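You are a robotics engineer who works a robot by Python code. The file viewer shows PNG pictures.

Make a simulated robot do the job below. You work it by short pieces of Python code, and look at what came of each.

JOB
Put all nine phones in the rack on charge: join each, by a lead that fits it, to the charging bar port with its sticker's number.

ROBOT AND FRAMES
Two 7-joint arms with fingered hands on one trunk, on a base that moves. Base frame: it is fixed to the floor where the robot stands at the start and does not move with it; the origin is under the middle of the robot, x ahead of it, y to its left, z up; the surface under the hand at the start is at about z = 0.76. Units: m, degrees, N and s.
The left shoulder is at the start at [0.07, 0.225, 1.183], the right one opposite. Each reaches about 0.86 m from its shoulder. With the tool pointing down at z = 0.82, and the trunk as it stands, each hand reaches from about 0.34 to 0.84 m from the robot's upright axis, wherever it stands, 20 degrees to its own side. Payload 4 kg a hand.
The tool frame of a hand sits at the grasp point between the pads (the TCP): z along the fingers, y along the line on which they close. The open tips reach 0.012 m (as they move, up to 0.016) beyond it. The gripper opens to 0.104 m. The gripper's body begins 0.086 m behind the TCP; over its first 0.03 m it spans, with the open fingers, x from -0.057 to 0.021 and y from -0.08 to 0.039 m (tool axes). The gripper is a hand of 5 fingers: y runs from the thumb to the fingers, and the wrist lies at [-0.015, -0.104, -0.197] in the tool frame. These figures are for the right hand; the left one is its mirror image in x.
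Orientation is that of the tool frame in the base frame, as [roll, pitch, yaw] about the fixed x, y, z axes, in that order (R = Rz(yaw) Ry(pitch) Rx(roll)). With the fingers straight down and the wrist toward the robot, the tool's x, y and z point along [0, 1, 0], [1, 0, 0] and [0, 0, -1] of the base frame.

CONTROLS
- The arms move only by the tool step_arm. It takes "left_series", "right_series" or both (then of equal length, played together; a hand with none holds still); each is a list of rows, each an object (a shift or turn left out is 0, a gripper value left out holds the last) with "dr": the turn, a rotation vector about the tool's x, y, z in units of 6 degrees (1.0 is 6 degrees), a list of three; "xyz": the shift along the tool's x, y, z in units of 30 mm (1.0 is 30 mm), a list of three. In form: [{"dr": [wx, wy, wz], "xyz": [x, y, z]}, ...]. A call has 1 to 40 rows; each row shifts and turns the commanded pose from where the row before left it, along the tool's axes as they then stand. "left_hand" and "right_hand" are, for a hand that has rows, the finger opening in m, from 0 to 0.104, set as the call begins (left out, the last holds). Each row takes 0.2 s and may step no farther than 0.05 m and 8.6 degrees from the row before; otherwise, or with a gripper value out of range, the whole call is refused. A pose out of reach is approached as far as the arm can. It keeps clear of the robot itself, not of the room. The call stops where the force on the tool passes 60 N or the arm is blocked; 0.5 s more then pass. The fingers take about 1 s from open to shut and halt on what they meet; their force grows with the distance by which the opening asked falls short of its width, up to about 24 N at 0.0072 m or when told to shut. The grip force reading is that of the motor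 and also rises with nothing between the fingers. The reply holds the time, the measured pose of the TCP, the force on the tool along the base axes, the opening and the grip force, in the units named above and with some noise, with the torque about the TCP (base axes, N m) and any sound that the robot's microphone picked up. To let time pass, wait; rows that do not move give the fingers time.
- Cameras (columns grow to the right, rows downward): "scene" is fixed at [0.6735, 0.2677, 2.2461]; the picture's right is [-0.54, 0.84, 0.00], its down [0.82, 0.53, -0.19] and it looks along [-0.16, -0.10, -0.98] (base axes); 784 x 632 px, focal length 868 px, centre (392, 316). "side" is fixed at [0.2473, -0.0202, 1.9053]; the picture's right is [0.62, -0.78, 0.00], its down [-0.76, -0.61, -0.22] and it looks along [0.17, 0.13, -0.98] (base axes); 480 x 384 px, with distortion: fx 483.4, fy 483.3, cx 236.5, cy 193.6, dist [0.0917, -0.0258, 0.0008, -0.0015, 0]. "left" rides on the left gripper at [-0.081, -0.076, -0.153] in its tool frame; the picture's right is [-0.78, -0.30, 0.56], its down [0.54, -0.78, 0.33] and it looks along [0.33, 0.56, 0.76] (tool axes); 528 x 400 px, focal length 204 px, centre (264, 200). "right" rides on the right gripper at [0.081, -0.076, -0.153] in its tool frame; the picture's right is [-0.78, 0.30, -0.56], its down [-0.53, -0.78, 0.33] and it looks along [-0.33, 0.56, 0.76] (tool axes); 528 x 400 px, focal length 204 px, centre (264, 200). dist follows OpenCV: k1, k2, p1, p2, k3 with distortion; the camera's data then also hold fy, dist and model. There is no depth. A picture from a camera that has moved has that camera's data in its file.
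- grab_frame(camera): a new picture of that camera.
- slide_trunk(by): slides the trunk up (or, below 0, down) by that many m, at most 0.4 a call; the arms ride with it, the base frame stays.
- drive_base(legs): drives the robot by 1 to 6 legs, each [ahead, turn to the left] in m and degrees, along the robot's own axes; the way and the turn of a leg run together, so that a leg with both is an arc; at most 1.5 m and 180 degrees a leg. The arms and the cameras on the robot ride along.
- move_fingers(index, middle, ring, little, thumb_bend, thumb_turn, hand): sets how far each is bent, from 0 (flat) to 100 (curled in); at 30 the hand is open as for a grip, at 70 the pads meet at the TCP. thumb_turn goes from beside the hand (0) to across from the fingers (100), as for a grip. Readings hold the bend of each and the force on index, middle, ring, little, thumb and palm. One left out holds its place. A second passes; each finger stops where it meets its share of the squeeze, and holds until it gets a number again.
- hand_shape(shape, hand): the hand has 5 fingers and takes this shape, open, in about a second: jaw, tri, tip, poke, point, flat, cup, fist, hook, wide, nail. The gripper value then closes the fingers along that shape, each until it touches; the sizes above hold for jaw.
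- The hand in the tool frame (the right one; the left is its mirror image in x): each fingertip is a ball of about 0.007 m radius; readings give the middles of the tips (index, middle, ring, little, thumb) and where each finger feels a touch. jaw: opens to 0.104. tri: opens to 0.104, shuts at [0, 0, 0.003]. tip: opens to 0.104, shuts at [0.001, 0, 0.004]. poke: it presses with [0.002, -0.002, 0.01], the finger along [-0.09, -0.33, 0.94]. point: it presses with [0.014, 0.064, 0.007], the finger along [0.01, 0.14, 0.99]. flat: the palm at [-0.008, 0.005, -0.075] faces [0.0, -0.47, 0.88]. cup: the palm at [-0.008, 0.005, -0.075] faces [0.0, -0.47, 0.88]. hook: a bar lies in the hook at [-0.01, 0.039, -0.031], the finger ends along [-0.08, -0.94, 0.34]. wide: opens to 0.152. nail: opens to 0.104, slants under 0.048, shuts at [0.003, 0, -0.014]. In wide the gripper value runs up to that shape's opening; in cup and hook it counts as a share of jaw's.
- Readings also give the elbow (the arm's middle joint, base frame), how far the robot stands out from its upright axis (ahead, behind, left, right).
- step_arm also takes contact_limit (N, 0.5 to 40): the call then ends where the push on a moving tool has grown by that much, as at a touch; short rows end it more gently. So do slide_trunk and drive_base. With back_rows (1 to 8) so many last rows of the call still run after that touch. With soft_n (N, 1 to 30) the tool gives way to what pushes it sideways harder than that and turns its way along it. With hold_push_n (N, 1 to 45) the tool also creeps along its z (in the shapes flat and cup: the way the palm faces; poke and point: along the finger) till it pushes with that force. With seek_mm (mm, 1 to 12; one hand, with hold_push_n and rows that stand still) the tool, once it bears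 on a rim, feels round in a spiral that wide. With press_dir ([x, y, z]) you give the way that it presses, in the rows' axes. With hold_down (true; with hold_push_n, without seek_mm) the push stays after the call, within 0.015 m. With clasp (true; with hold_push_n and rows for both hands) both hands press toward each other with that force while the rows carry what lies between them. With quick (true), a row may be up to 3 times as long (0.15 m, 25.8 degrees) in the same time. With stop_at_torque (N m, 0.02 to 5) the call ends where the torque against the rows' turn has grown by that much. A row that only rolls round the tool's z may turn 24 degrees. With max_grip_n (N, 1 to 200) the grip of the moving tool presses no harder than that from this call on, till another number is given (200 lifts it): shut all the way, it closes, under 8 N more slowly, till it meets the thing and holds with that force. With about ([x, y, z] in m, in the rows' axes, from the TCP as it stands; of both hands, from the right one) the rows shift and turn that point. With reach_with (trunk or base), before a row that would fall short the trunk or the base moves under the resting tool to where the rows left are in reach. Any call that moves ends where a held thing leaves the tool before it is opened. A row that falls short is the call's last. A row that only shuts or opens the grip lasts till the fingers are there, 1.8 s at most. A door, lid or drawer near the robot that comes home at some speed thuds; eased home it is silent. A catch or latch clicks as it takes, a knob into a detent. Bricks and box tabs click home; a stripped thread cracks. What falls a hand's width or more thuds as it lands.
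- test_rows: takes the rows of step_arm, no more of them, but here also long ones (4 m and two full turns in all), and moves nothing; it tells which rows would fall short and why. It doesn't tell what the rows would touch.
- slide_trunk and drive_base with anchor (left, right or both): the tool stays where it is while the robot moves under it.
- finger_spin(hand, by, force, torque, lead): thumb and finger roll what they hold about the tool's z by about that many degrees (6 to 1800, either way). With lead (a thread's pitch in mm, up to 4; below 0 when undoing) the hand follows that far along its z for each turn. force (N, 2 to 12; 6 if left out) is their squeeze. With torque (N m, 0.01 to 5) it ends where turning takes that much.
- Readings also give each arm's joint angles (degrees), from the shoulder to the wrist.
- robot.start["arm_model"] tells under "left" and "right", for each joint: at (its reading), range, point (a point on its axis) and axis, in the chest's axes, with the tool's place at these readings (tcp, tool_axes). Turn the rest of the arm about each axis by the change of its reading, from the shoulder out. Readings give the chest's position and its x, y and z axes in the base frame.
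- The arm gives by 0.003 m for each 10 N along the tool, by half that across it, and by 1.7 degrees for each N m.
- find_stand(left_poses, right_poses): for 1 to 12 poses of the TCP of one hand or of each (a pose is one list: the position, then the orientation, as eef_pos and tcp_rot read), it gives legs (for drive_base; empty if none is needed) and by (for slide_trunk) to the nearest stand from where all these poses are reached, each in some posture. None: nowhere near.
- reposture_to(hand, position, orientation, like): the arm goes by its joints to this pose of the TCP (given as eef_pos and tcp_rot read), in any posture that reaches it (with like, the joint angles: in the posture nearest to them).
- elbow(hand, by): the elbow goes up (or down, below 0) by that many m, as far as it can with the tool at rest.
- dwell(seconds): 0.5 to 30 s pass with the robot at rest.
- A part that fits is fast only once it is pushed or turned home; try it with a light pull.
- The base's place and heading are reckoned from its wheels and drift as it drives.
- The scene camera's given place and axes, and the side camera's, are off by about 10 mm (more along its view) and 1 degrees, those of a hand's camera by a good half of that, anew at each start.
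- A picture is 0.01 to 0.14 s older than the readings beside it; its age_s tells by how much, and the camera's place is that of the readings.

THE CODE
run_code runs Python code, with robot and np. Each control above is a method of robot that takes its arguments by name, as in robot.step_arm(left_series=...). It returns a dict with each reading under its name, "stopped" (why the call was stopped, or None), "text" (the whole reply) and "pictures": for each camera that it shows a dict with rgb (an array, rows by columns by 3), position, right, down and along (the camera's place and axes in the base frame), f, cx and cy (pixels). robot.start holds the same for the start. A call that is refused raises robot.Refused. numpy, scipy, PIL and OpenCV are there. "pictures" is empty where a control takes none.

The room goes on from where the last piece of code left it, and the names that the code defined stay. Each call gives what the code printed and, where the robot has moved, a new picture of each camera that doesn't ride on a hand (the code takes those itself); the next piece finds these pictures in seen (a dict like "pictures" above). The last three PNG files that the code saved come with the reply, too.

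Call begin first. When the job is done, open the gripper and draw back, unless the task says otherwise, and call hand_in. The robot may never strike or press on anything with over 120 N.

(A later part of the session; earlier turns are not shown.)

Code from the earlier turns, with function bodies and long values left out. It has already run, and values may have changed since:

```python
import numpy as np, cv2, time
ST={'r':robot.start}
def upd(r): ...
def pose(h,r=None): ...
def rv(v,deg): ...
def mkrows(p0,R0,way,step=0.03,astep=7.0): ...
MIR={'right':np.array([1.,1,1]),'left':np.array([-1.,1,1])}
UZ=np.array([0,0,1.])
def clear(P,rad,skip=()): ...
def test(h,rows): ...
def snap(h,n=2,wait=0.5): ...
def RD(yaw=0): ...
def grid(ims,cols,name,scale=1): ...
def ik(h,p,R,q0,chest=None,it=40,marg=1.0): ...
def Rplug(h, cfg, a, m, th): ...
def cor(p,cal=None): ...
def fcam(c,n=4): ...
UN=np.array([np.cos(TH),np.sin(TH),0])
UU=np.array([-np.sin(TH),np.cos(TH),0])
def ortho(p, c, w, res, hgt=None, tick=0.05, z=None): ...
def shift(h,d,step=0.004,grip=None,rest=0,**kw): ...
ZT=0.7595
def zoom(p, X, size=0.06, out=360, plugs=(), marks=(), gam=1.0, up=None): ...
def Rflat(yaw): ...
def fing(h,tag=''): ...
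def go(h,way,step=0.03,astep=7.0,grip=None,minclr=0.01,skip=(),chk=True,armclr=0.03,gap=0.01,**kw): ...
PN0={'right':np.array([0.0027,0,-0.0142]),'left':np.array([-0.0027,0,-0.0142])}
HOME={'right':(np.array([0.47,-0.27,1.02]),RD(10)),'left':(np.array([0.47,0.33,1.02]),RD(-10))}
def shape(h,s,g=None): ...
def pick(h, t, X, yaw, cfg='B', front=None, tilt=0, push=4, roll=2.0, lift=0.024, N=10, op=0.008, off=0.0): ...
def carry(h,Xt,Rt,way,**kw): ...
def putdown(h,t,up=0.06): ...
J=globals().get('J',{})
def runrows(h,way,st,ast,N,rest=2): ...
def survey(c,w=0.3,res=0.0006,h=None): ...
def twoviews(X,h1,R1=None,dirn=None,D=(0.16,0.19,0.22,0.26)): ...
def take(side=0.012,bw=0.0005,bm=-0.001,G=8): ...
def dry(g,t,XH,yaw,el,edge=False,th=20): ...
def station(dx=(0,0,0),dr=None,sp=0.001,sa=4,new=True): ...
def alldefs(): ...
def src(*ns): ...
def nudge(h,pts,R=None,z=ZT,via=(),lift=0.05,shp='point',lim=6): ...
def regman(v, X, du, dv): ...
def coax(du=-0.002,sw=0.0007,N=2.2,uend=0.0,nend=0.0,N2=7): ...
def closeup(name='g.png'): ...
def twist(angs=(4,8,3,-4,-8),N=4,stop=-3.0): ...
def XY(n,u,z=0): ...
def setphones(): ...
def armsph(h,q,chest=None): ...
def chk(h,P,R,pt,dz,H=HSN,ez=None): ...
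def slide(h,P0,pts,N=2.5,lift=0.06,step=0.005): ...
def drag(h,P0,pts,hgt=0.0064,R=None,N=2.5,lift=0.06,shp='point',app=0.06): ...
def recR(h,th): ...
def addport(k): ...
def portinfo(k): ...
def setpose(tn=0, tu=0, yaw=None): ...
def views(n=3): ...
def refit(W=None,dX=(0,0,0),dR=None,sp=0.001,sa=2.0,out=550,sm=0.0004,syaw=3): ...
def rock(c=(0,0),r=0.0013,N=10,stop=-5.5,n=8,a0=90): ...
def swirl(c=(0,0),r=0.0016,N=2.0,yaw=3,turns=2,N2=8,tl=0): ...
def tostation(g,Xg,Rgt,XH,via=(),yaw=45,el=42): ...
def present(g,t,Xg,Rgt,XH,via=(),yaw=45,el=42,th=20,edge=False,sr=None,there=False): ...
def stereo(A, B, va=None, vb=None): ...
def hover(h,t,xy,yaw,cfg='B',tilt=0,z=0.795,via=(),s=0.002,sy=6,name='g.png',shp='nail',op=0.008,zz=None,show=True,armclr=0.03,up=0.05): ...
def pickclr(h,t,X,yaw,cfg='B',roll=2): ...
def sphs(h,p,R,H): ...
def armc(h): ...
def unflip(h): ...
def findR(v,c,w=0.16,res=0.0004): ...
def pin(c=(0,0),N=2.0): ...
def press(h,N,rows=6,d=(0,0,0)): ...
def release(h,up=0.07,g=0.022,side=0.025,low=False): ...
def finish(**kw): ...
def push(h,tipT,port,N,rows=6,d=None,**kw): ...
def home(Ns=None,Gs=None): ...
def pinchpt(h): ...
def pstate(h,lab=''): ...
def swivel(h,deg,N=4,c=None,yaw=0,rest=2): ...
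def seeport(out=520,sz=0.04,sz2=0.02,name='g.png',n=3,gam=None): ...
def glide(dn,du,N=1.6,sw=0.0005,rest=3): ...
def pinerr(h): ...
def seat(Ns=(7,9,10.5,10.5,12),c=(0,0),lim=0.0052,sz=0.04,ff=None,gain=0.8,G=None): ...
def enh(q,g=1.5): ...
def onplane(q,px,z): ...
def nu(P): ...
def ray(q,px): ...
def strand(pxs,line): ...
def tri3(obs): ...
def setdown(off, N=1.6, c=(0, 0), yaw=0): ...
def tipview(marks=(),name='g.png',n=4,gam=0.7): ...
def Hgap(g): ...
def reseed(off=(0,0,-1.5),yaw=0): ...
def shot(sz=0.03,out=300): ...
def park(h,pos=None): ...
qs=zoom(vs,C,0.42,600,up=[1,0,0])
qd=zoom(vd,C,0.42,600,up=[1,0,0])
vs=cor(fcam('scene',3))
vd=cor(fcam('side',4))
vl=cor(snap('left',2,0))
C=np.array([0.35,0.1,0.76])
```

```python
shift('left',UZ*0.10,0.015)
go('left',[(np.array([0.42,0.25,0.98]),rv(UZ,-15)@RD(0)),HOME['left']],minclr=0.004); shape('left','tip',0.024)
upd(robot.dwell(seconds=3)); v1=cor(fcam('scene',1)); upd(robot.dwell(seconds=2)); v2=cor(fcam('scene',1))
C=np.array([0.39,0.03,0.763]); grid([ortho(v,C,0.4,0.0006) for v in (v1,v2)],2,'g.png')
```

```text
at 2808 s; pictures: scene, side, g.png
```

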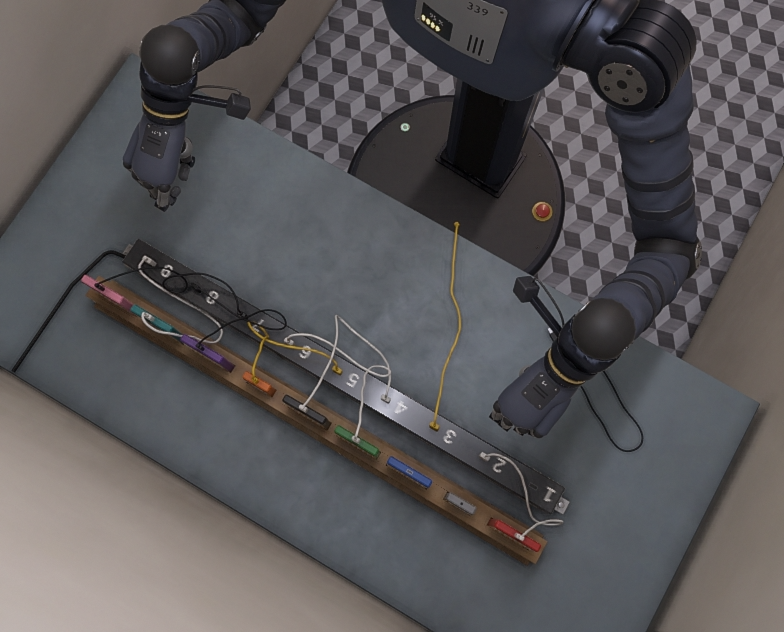

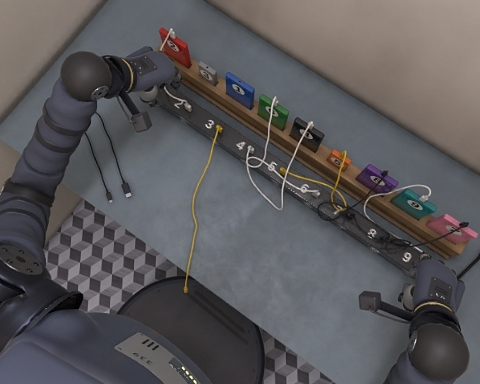

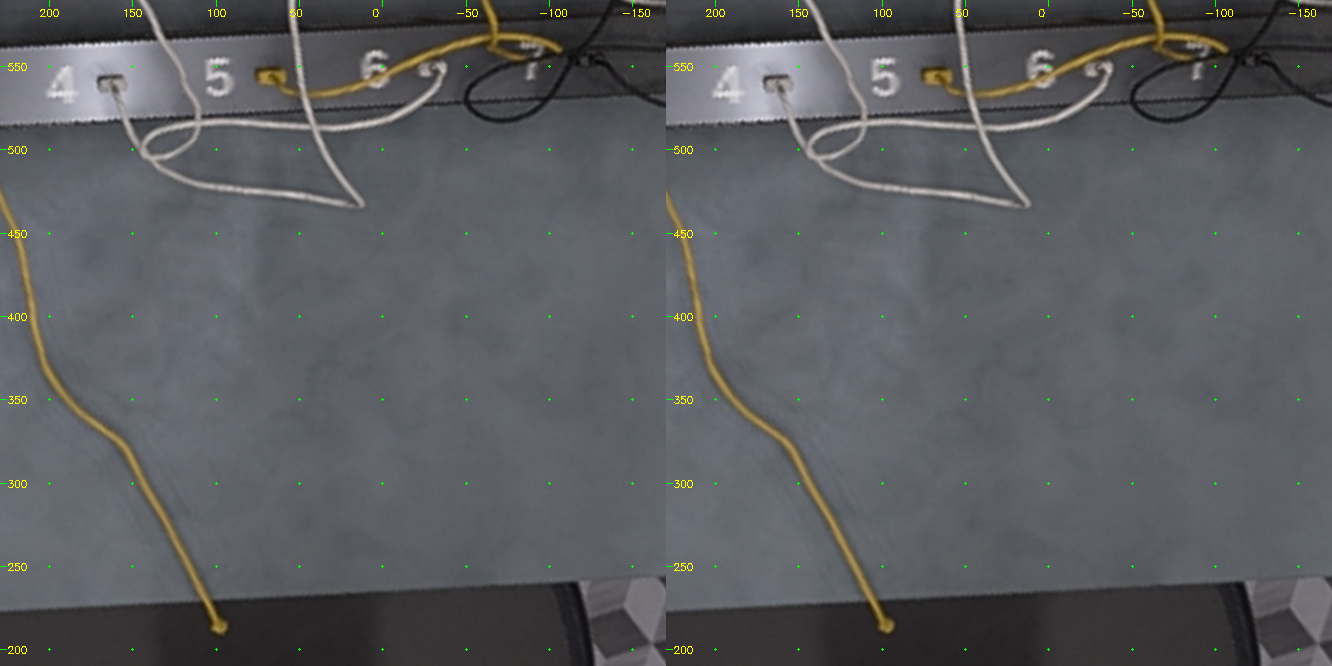

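```python
Rs=rv(UZ,-70)@RD(0)
drag('left',(0.39,0.24),[(0.40,0.14),(0.415,0.06),(0.418,0.035)],hgt=0.0,R=Rs,N=1.5,lift=0)
ims=[]; C=np.array([0.39,-0.05,0.763])
for k in range(4):
    upd(robot.dwell(seconds=2)); ims.append(ortho(cor(fcam('scene',1)),C,0.24,0.0006))
grid(ims,4,'g.png'); print(ST['r']['left_mean force'],armc('left'))
```

```text
down [0.3907 0.2381 0.7649] True
slid [0.4121 0.0642 0.7658] [-0.5, 0.9, 2.7] None
slid [0.4171 0.0338 0.7645] [-0.2, 0.7, 1.8] None
[-0.12, 0.55, 2.11] ((0.1441, 'table', 4), (0.06, 'bar', 8))
at 2835 s; pictures: scene, side, g.png
```

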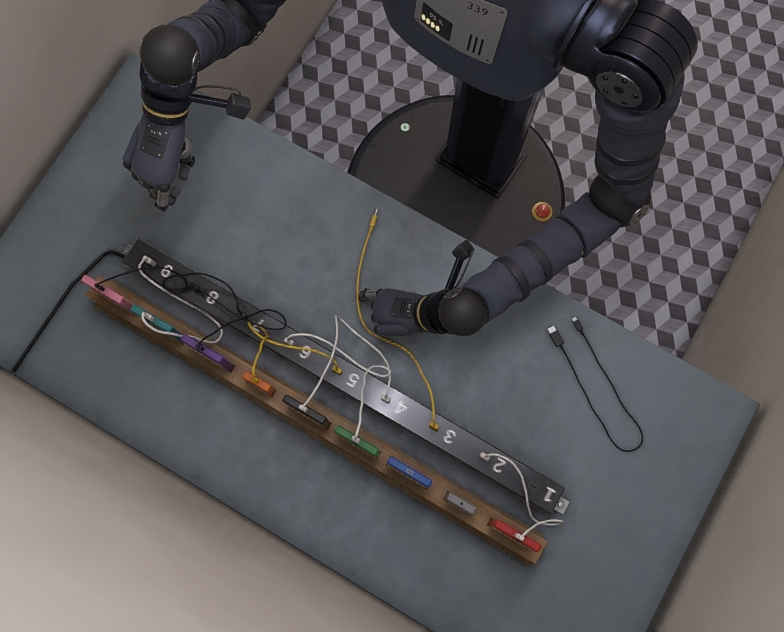

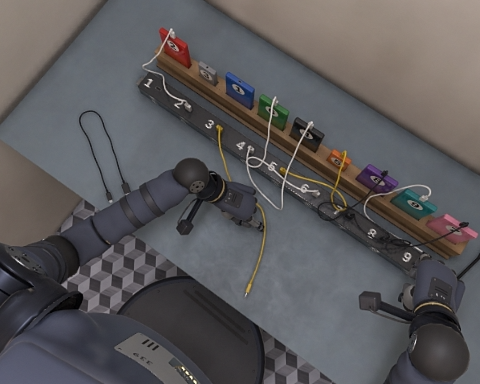

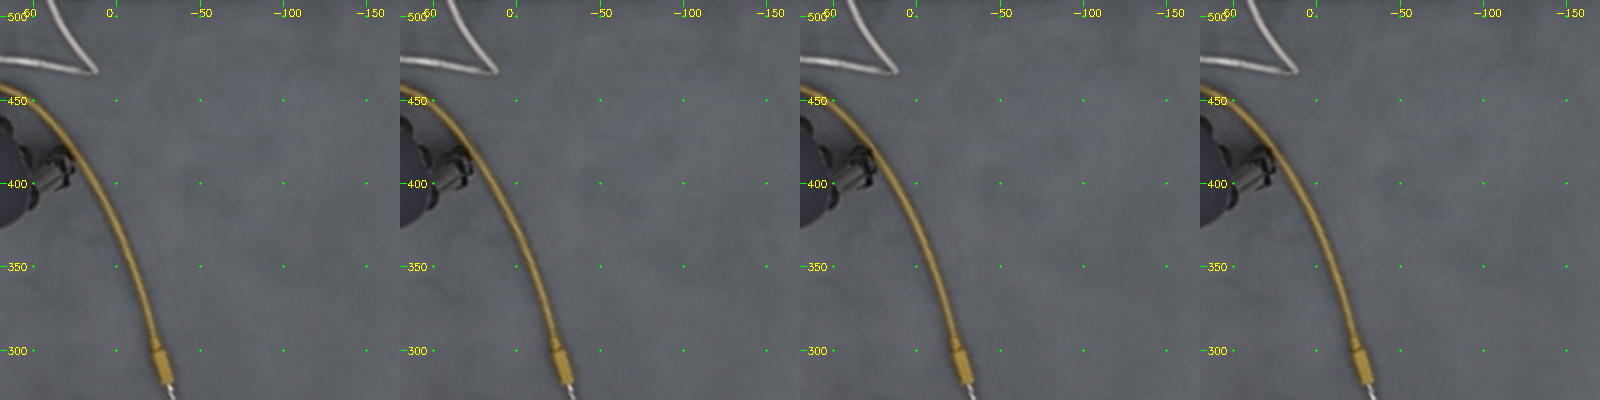

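```python
X=np.array([0.290,-0.028,ZT+0.004]); a=Rflat(-166)[:,0]
for h,cfg in (('left','A'),('right','B'),('right','A')):
    R=Rplug(h,cfg,a,UZ,90); p=X+UZ*0.005-R@PN0[h]
    q,e=ik(h,p,R,ST['r'][h+'_joint angles'],it=100); print(h,cfg,q.round(),round(e,4),clear(*armsph(h,q)),(p+R@(np.array([0.086,-0.085,-0.165])*MIR[h])).round(3))
    if h=='left':
        P,Q=pose(h); rows=mkrows(P,Q,[(P+UZ*0.08,Q),(p+UZ*0.06,R),(p,R)],0.03,7); print(test(h,rows))
```

```text
left A [-11.   6. -33. 109.  25. -69. -46.] 0.0 (0.1466, 'table', 7) [0.189 0.034 0.919]
(True, 'every row is in reach')
right B [ -17.  -18.  -38.   94.  -60. -103.  106.] 0.0001 (0.1506, 'table', 11) [0.35  0.075 0.919]
right A [  3.  21. -40. 105.  51. -76. -64.] 0.0 (0.1502, 'table', 5) [ 0.23  -0.131  0.919]
at 2835 s; pictures: scene, side
```

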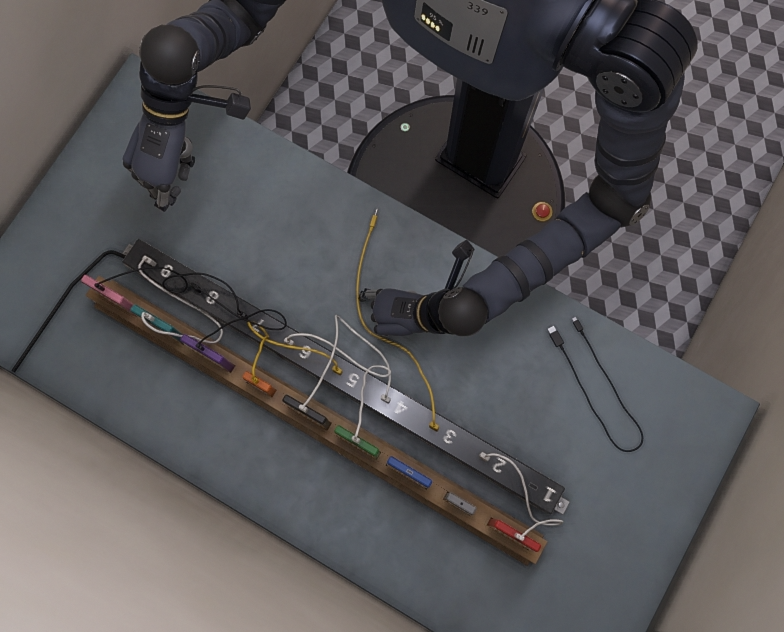

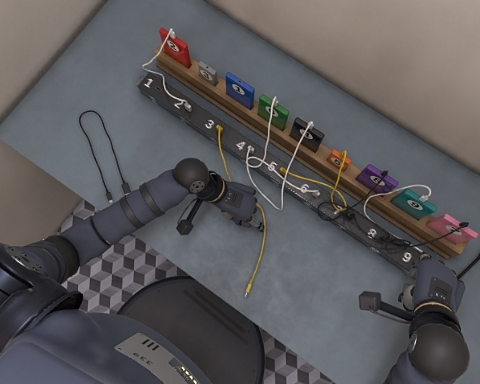

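```python
p,R=pose('left')
go('left',[(p+[-0.001,0.003,0.0015],R),(p+[-0.02,0.035,0.0015],R)],step=0.002,minclr=None,armclr=None)
shift('left',UZ*0.06,0.01); shape('left','nail',0.018)
ims=[]; C=np.array([0.34,0.02,0.763])
for k in range(2):
    upd(robot.dwell(seconds=1)); ims.append(ortho(cor(fcam('scene',1)),C,0.26,0.0005))
ims.append(ortho(cor(snap('left',2,0)),C,0.26,0.0005)); grid(ims,3,'g.png')
```

```text
at 2846 s; pictures: scene, side, g.png
```

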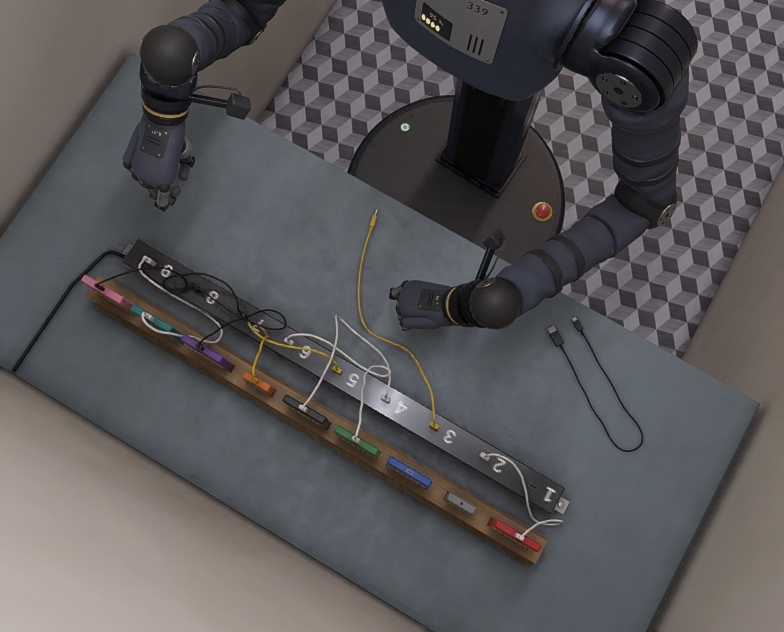

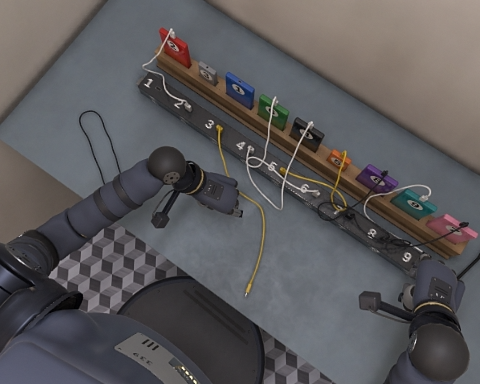

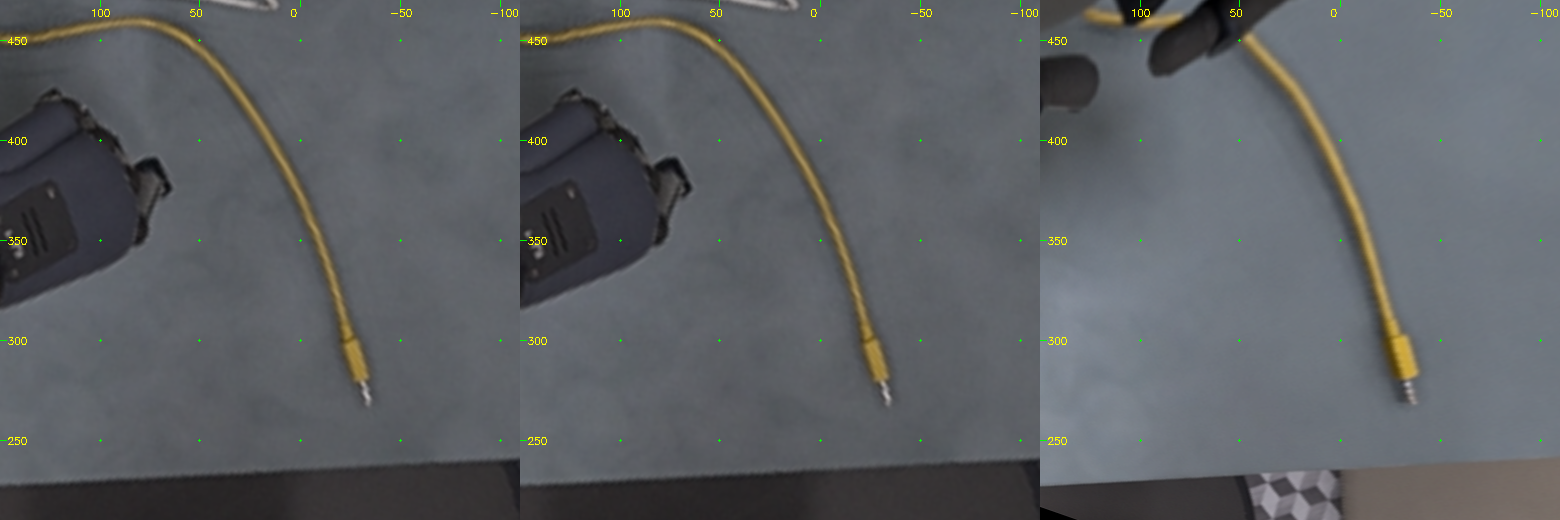

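```python
X,yw=hover('left','R',(0.290,-0.028),-165,cfg='A')
```

```text
plug [ 0.2904 -0.0293  0.7635] -163.0 q [-5.7, 12.8, -40.0, 113.5, 26.6, -69.5, -34.5] elbow [0.0532, 0.2845, 0.9403] pick clearance ((0.1843, 'bar', 8), (0.1448, 'table', 8))
at 2849 s; pictures: scene, side, g.png
```

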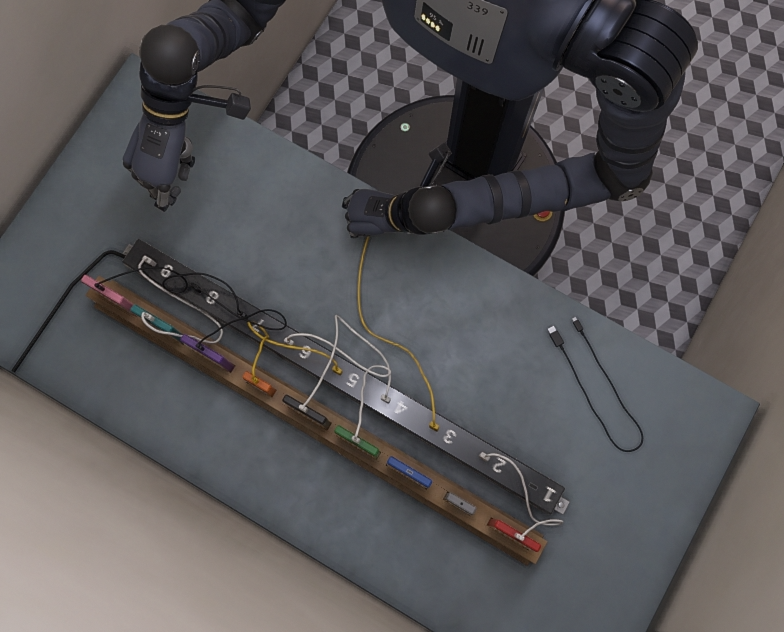

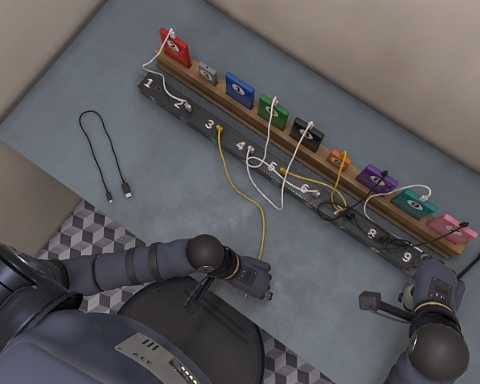

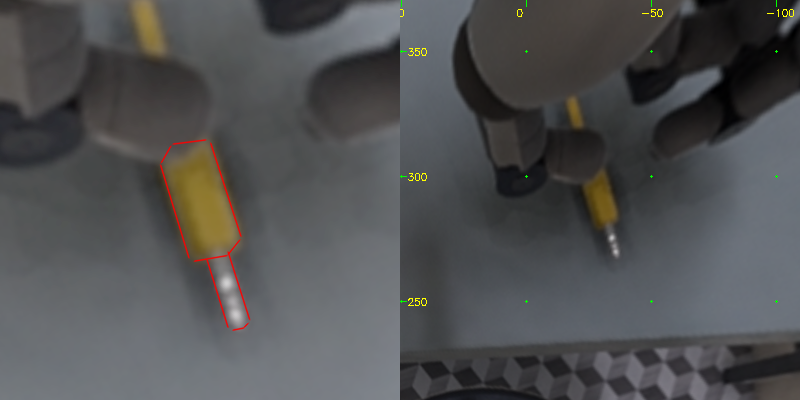

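```python
Xt,Rt=pick('left','R',X,yw,cfg='A',front=None,lift=0.012,N=8)
z=ZT+0.004+0.010
r=carry('left',Xt,Rt,[((0.32,-0.055,z),-145),((0.355,-0.07,z),-122),((0.385,-0.072,z),-105)],step=0.008); fing('left')
putdown('left','R',up=0.05)
go('left',[(np.array([0.40,0.10,0.92]),rv(UZ,-15)@RD(0))],minclr=0.004)
ims=[]; C=np.array([0.39,-0.03,0.763])
for k in range(2):
    upd(robot.dwell(seconds=1)); ims.append(ortho(cor(fcam('scene',1)),C,0.26,0.0005))
ims.append(ortho(cor(snap('left',2,0)),C,0.26,0.0005)); grid(ims,3,'g.png')
```

```text
down: along 0.4 across 0.1 tip heights [7.2 7.9] [0.0, 0.1, 0.0, 0.0, 5.0, 0.1]
shut: heights [6.9 8.7] 0.0051 [12.4, 0.0, 0.1, 0.1, 8.9, 0.0] None
lift None 0.004 [6.6, 0.1, 0.1, 0.0, 6.5, 0.1]
 t 2858.8 gap 0.0039 ff [6.5, 0.0, 0.1, 0.0, 6.6, 0.0] F [0.2, -0.3, -0.2] tips [-0.0038, 0.0073, -0.0141] [-0.0036, -0.0106, -0.0166] touch [[-0.0015, 0.0021, -0.0115], None, None, None, [-0.0003, -0.0059, -0.0119]] pos [0.3864, -0.0705, 0.7629] stop None []
at 2868 s; pictures: scene, side, g.png
```

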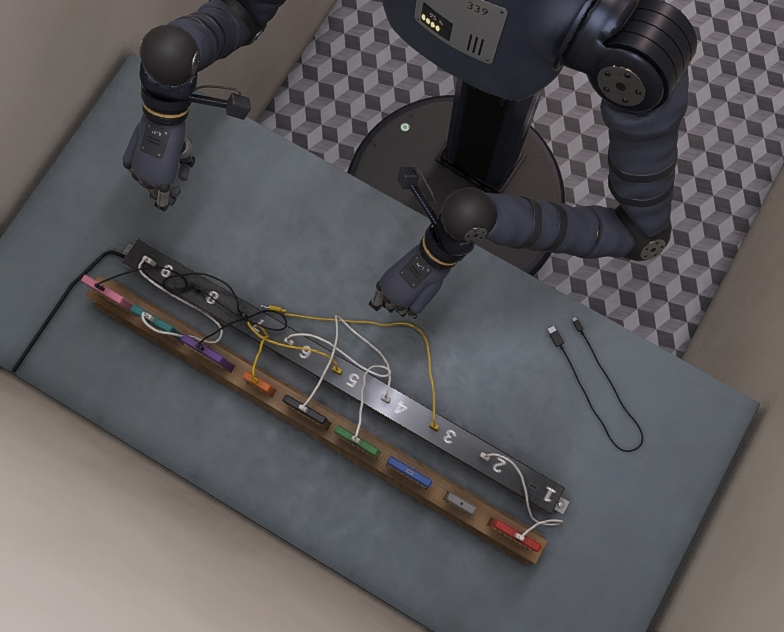

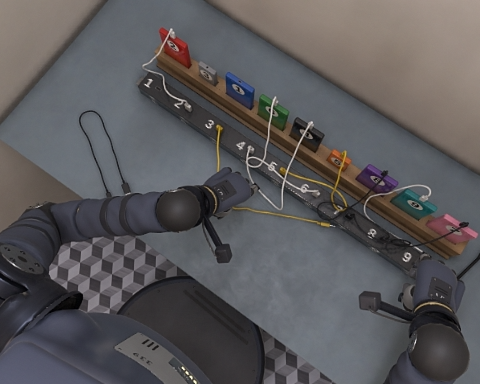

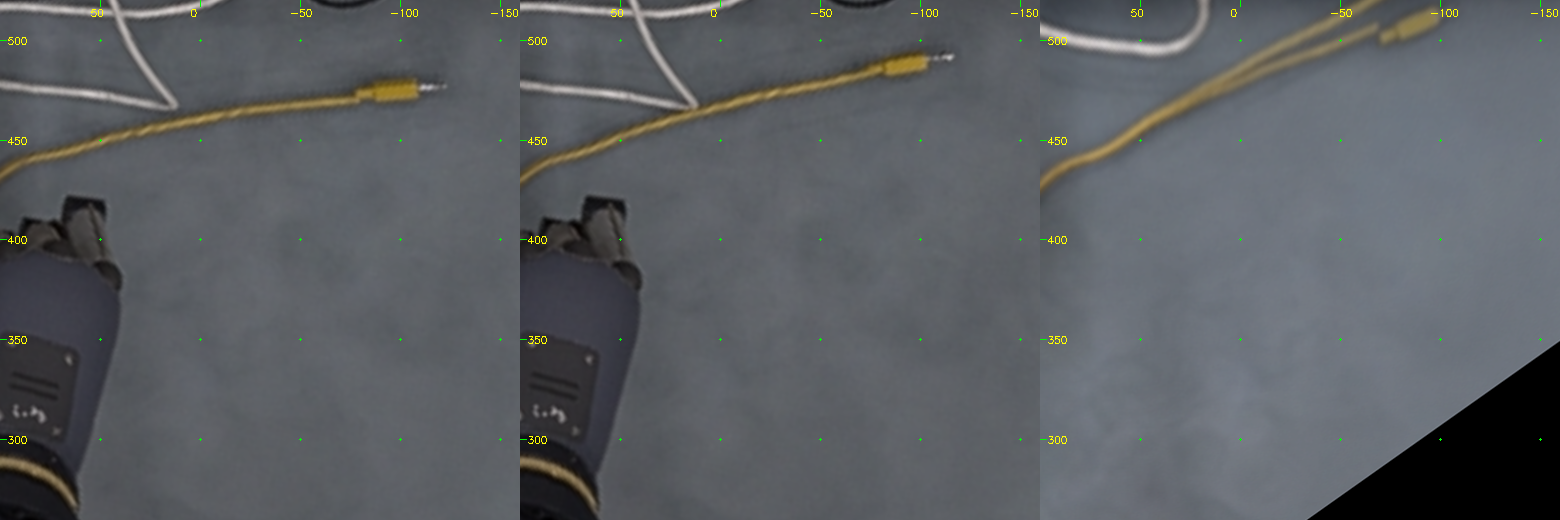

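```python
ims=[]; C=np.array([0.40,-0.01,0.763])
for k in range(8):
    upd(robot.dwell(seconds=1.5)); ims.append(ortho(cor(fcam('scene',1)),C,0.36,0.0009))
grid(ims,4,'g.png')
```

```text
at 2886 s; pictures: scene, side, g.png
```

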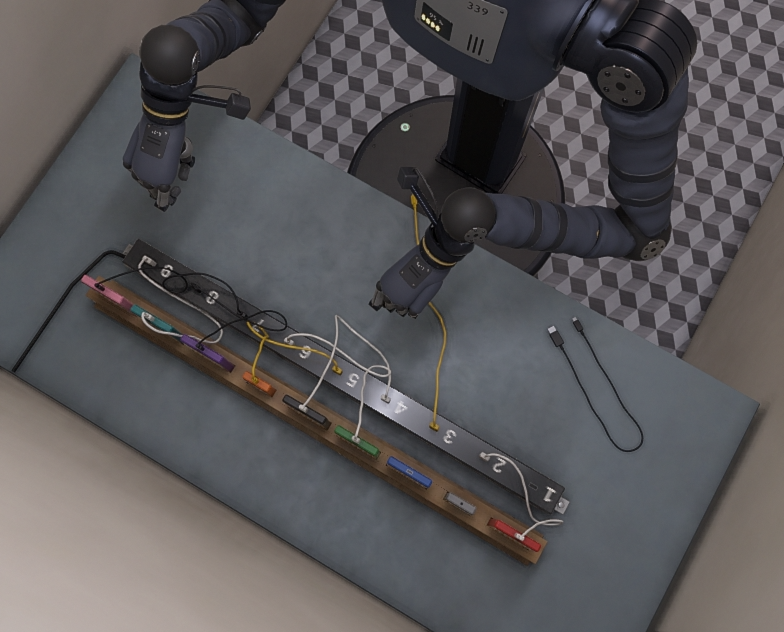

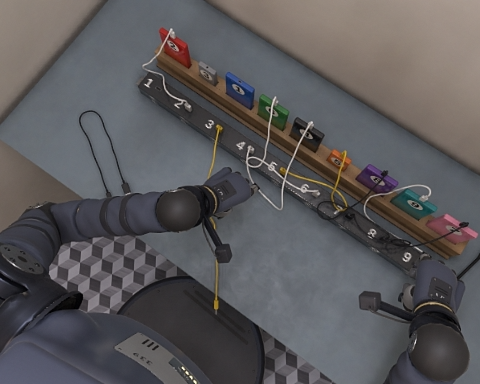

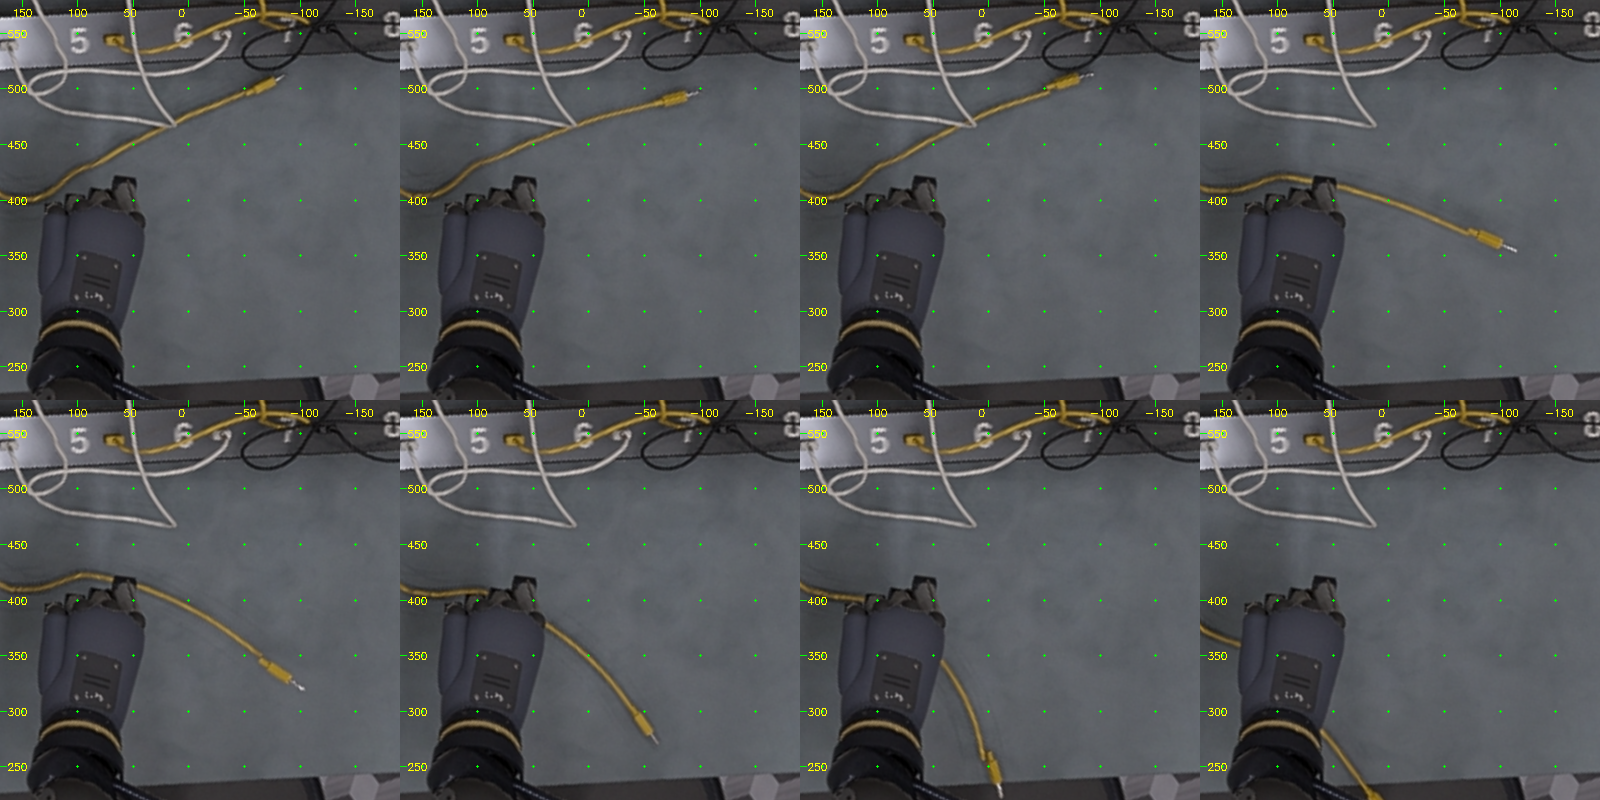

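```python
upd(robot.dwell(seconds=2.0)) if False else None
r=robot.dwell(seconds=2.0)
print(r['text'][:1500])
import inspect
for n in ['drag','pick','present','take','hover','give','putdown','carry']:
    try:
        src(n)
    except Exception as e: print(n,e)
```

```text
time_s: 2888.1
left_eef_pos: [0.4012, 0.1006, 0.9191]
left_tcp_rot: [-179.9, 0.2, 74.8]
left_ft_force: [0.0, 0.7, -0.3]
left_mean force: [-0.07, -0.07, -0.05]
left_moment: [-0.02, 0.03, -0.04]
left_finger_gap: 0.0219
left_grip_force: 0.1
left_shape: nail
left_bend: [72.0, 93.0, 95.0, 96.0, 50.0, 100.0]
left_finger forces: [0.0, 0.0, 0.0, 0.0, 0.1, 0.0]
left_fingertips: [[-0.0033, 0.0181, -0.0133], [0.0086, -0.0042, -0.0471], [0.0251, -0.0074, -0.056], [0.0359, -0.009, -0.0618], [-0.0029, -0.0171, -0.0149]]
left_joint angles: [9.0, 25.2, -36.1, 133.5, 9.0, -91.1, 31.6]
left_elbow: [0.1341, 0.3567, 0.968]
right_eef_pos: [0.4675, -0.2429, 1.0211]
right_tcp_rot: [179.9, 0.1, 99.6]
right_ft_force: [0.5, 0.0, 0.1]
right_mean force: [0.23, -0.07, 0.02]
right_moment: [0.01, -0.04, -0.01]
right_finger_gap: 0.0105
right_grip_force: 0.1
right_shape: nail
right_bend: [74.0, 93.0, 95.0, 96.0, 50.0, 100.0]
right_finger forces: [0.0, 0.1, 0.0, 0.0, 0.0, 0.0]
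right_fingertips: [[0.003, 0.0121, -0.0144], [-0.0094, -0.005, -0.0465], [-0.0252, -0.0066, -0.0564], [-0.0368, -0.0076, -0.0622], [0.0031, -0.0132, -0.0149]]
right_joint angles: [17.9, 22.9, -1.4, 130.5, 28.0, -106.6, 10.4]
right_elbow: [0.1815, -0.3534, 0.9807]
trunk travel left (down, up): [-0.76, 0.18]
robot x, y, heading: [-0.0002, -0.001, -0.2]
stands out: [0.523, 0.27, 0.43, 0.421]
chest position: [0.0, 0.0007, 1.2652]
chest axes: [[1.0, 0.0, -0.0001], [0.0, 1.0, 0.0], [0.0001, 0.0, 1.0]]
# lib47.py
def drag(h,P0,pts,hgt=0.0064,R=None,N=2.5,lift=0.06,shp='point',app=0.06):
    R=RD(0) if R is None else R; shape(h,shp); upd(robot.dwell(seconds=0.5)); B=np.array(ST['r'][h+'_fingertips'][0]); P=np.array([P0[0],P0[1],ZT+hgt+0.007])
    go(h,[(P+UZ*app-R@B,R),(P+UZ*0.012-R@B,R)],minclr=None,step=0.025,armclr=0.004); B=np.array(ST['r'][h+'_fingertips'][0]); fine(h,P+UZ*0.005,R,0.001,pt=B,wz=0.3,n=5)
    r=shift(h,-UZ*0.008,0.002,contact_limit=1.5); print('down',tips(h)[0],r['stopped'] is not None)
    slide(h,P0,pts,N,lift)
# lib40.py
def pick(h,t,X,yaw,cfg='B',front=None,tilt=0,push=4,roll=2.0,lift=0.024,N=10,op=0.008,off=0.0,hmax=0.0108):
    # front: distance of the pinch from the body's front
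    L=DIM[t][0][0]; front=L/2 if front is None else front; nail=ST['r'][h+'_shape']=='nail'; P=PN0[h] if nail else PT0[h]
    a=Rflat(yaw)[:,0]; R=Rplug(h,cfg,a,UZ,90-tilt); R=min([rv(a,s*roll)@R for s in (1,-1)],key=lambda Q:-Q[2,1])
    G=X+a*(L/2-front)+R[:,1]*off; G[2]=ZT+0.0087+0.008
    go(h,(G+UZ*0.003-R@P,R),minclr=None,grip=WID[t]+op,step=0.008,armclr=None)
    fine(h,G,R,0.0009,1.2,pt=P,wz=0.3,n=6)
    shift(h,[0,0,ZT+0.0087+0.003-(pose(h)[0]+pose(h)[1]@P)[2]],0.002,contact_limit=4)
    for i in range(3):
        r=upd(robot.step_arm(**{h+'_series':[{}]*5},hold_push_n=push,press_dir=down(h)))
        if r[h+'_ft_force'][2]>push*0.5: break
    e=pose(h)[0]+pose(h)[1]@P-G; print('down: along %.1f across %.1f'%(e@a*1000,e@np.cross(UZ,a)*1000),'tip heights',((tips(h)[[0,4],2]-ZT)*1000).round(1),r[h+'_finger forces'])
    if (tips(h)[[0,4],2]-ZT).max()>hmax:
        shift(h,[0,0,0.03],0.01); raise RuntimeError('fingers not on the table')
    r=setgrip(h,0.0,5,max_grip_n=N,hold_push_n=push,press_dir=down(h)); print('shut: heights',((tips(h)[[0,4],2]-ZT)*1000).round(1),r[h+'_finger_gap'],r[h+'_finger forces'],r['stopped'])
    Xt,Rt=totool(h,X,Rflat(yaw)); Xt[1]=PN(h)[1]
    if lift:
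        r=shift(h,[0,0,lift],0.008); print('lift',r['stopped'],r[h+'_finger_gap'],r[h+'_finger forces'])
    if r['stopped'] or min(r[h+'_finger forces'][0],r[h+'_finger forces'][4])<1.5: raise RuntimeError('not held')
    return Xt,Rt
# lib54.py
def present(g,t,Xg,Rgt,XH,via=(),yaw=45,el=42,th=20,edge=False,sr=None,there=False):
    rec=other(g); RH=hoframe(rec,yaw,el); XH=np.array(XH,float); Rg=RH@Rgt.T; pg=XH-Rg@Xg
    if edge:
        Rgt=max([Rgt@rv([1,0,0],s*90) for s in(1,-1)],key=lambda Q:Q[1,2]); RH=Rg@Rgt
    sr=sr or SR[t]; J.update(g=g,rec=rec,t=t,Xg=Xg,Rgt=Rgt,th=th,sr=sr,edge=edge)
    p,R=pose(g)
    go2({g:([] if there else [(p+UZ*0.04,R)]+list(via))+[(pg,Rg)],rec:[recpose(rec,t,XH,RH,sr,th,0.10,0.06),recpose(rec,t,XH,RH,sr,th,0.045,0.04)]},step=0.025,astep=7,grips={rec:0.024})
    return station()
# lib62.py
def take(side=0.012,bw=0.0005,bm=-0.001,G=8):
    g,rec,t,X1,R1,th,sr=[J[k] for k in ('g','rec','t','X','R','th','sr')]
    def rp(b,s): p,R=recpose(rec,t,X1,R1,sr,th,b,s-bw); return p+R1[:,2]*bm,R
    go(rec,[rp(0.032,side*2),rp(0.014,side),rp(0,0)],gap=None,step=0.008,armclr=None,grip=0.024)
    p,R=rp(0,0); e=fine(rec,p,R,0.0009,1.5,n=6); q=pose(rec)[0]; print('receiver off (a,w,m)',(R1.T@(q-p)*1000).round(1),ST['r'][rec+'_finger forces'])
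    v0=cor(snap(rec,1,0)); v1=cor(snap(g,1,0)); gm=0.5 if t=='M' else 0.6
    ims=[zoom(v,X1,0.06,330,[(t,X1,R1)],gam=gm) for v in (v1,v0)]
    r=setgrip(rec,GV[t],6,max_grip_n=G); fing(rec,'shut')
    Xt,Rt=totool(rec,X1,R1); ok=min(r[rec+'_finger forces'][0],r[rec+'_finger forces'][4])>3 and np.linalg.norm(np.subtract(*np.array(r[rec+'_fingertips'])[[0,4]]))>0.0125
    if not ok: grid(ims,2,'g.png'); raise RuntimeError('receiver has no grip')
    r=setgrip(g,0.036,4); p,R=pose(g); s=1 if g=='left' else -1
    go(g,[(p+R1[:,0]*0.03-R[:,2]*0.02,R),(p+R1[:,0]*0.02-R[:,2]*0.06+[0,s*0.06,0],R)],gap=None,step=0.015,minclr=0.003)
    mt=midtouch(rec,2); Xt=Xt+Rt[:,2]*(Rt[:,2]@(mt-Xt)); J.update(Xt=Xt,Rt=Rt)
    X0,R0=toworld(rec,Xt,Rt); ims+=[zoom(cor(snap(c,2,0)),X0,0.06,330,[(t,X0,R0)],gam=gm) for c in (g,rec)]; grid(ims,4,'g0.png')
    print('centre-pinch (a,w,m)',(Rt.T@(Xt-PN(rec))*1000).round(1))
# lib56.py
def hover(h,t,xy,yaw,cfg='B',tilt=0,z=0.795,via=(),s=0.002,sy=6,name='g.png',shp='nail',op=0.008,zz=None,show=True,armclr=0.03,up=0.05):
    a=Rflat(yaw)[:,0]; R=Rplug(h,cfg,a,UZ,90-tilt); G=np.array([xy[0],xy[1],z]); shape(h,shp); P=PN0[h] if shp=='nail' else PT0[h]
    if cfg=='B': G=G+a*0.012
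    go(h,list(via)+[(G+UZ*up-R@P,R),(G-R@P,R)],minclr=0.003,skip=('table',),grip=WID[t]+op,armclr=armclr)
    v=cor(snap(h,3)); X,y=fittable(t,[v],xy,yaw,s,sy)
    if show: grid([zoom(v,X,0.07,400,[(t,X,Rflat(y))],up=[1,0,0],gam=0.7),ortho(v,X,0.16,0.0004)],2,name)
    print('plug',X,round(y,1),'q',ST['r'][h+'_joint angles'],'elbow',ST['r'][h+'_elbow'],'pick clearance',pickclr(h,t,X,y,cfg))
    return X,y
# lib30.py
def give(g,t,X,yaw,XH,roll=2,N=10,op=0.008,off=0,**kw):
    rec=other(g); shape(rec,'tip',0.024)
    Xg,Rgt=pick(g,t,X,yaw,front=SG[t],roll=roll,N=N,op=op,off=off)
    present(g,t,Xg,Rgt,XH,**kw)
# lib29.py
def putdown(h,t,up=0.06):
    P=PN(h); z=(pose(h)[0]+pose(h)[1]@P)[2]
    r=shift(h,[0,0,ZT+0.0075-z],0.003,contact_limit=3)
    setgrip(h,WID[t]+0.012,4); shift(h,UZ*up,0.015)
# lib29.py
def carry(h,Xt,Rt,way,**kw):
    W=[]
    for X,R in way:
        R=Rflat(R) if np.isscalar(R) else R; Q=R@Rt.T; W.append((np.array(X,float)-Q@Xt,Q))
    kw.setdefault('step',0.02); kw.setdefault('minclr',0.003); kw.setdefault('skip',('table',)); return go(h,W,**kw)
at 2888 s; pictures: scene, side
```

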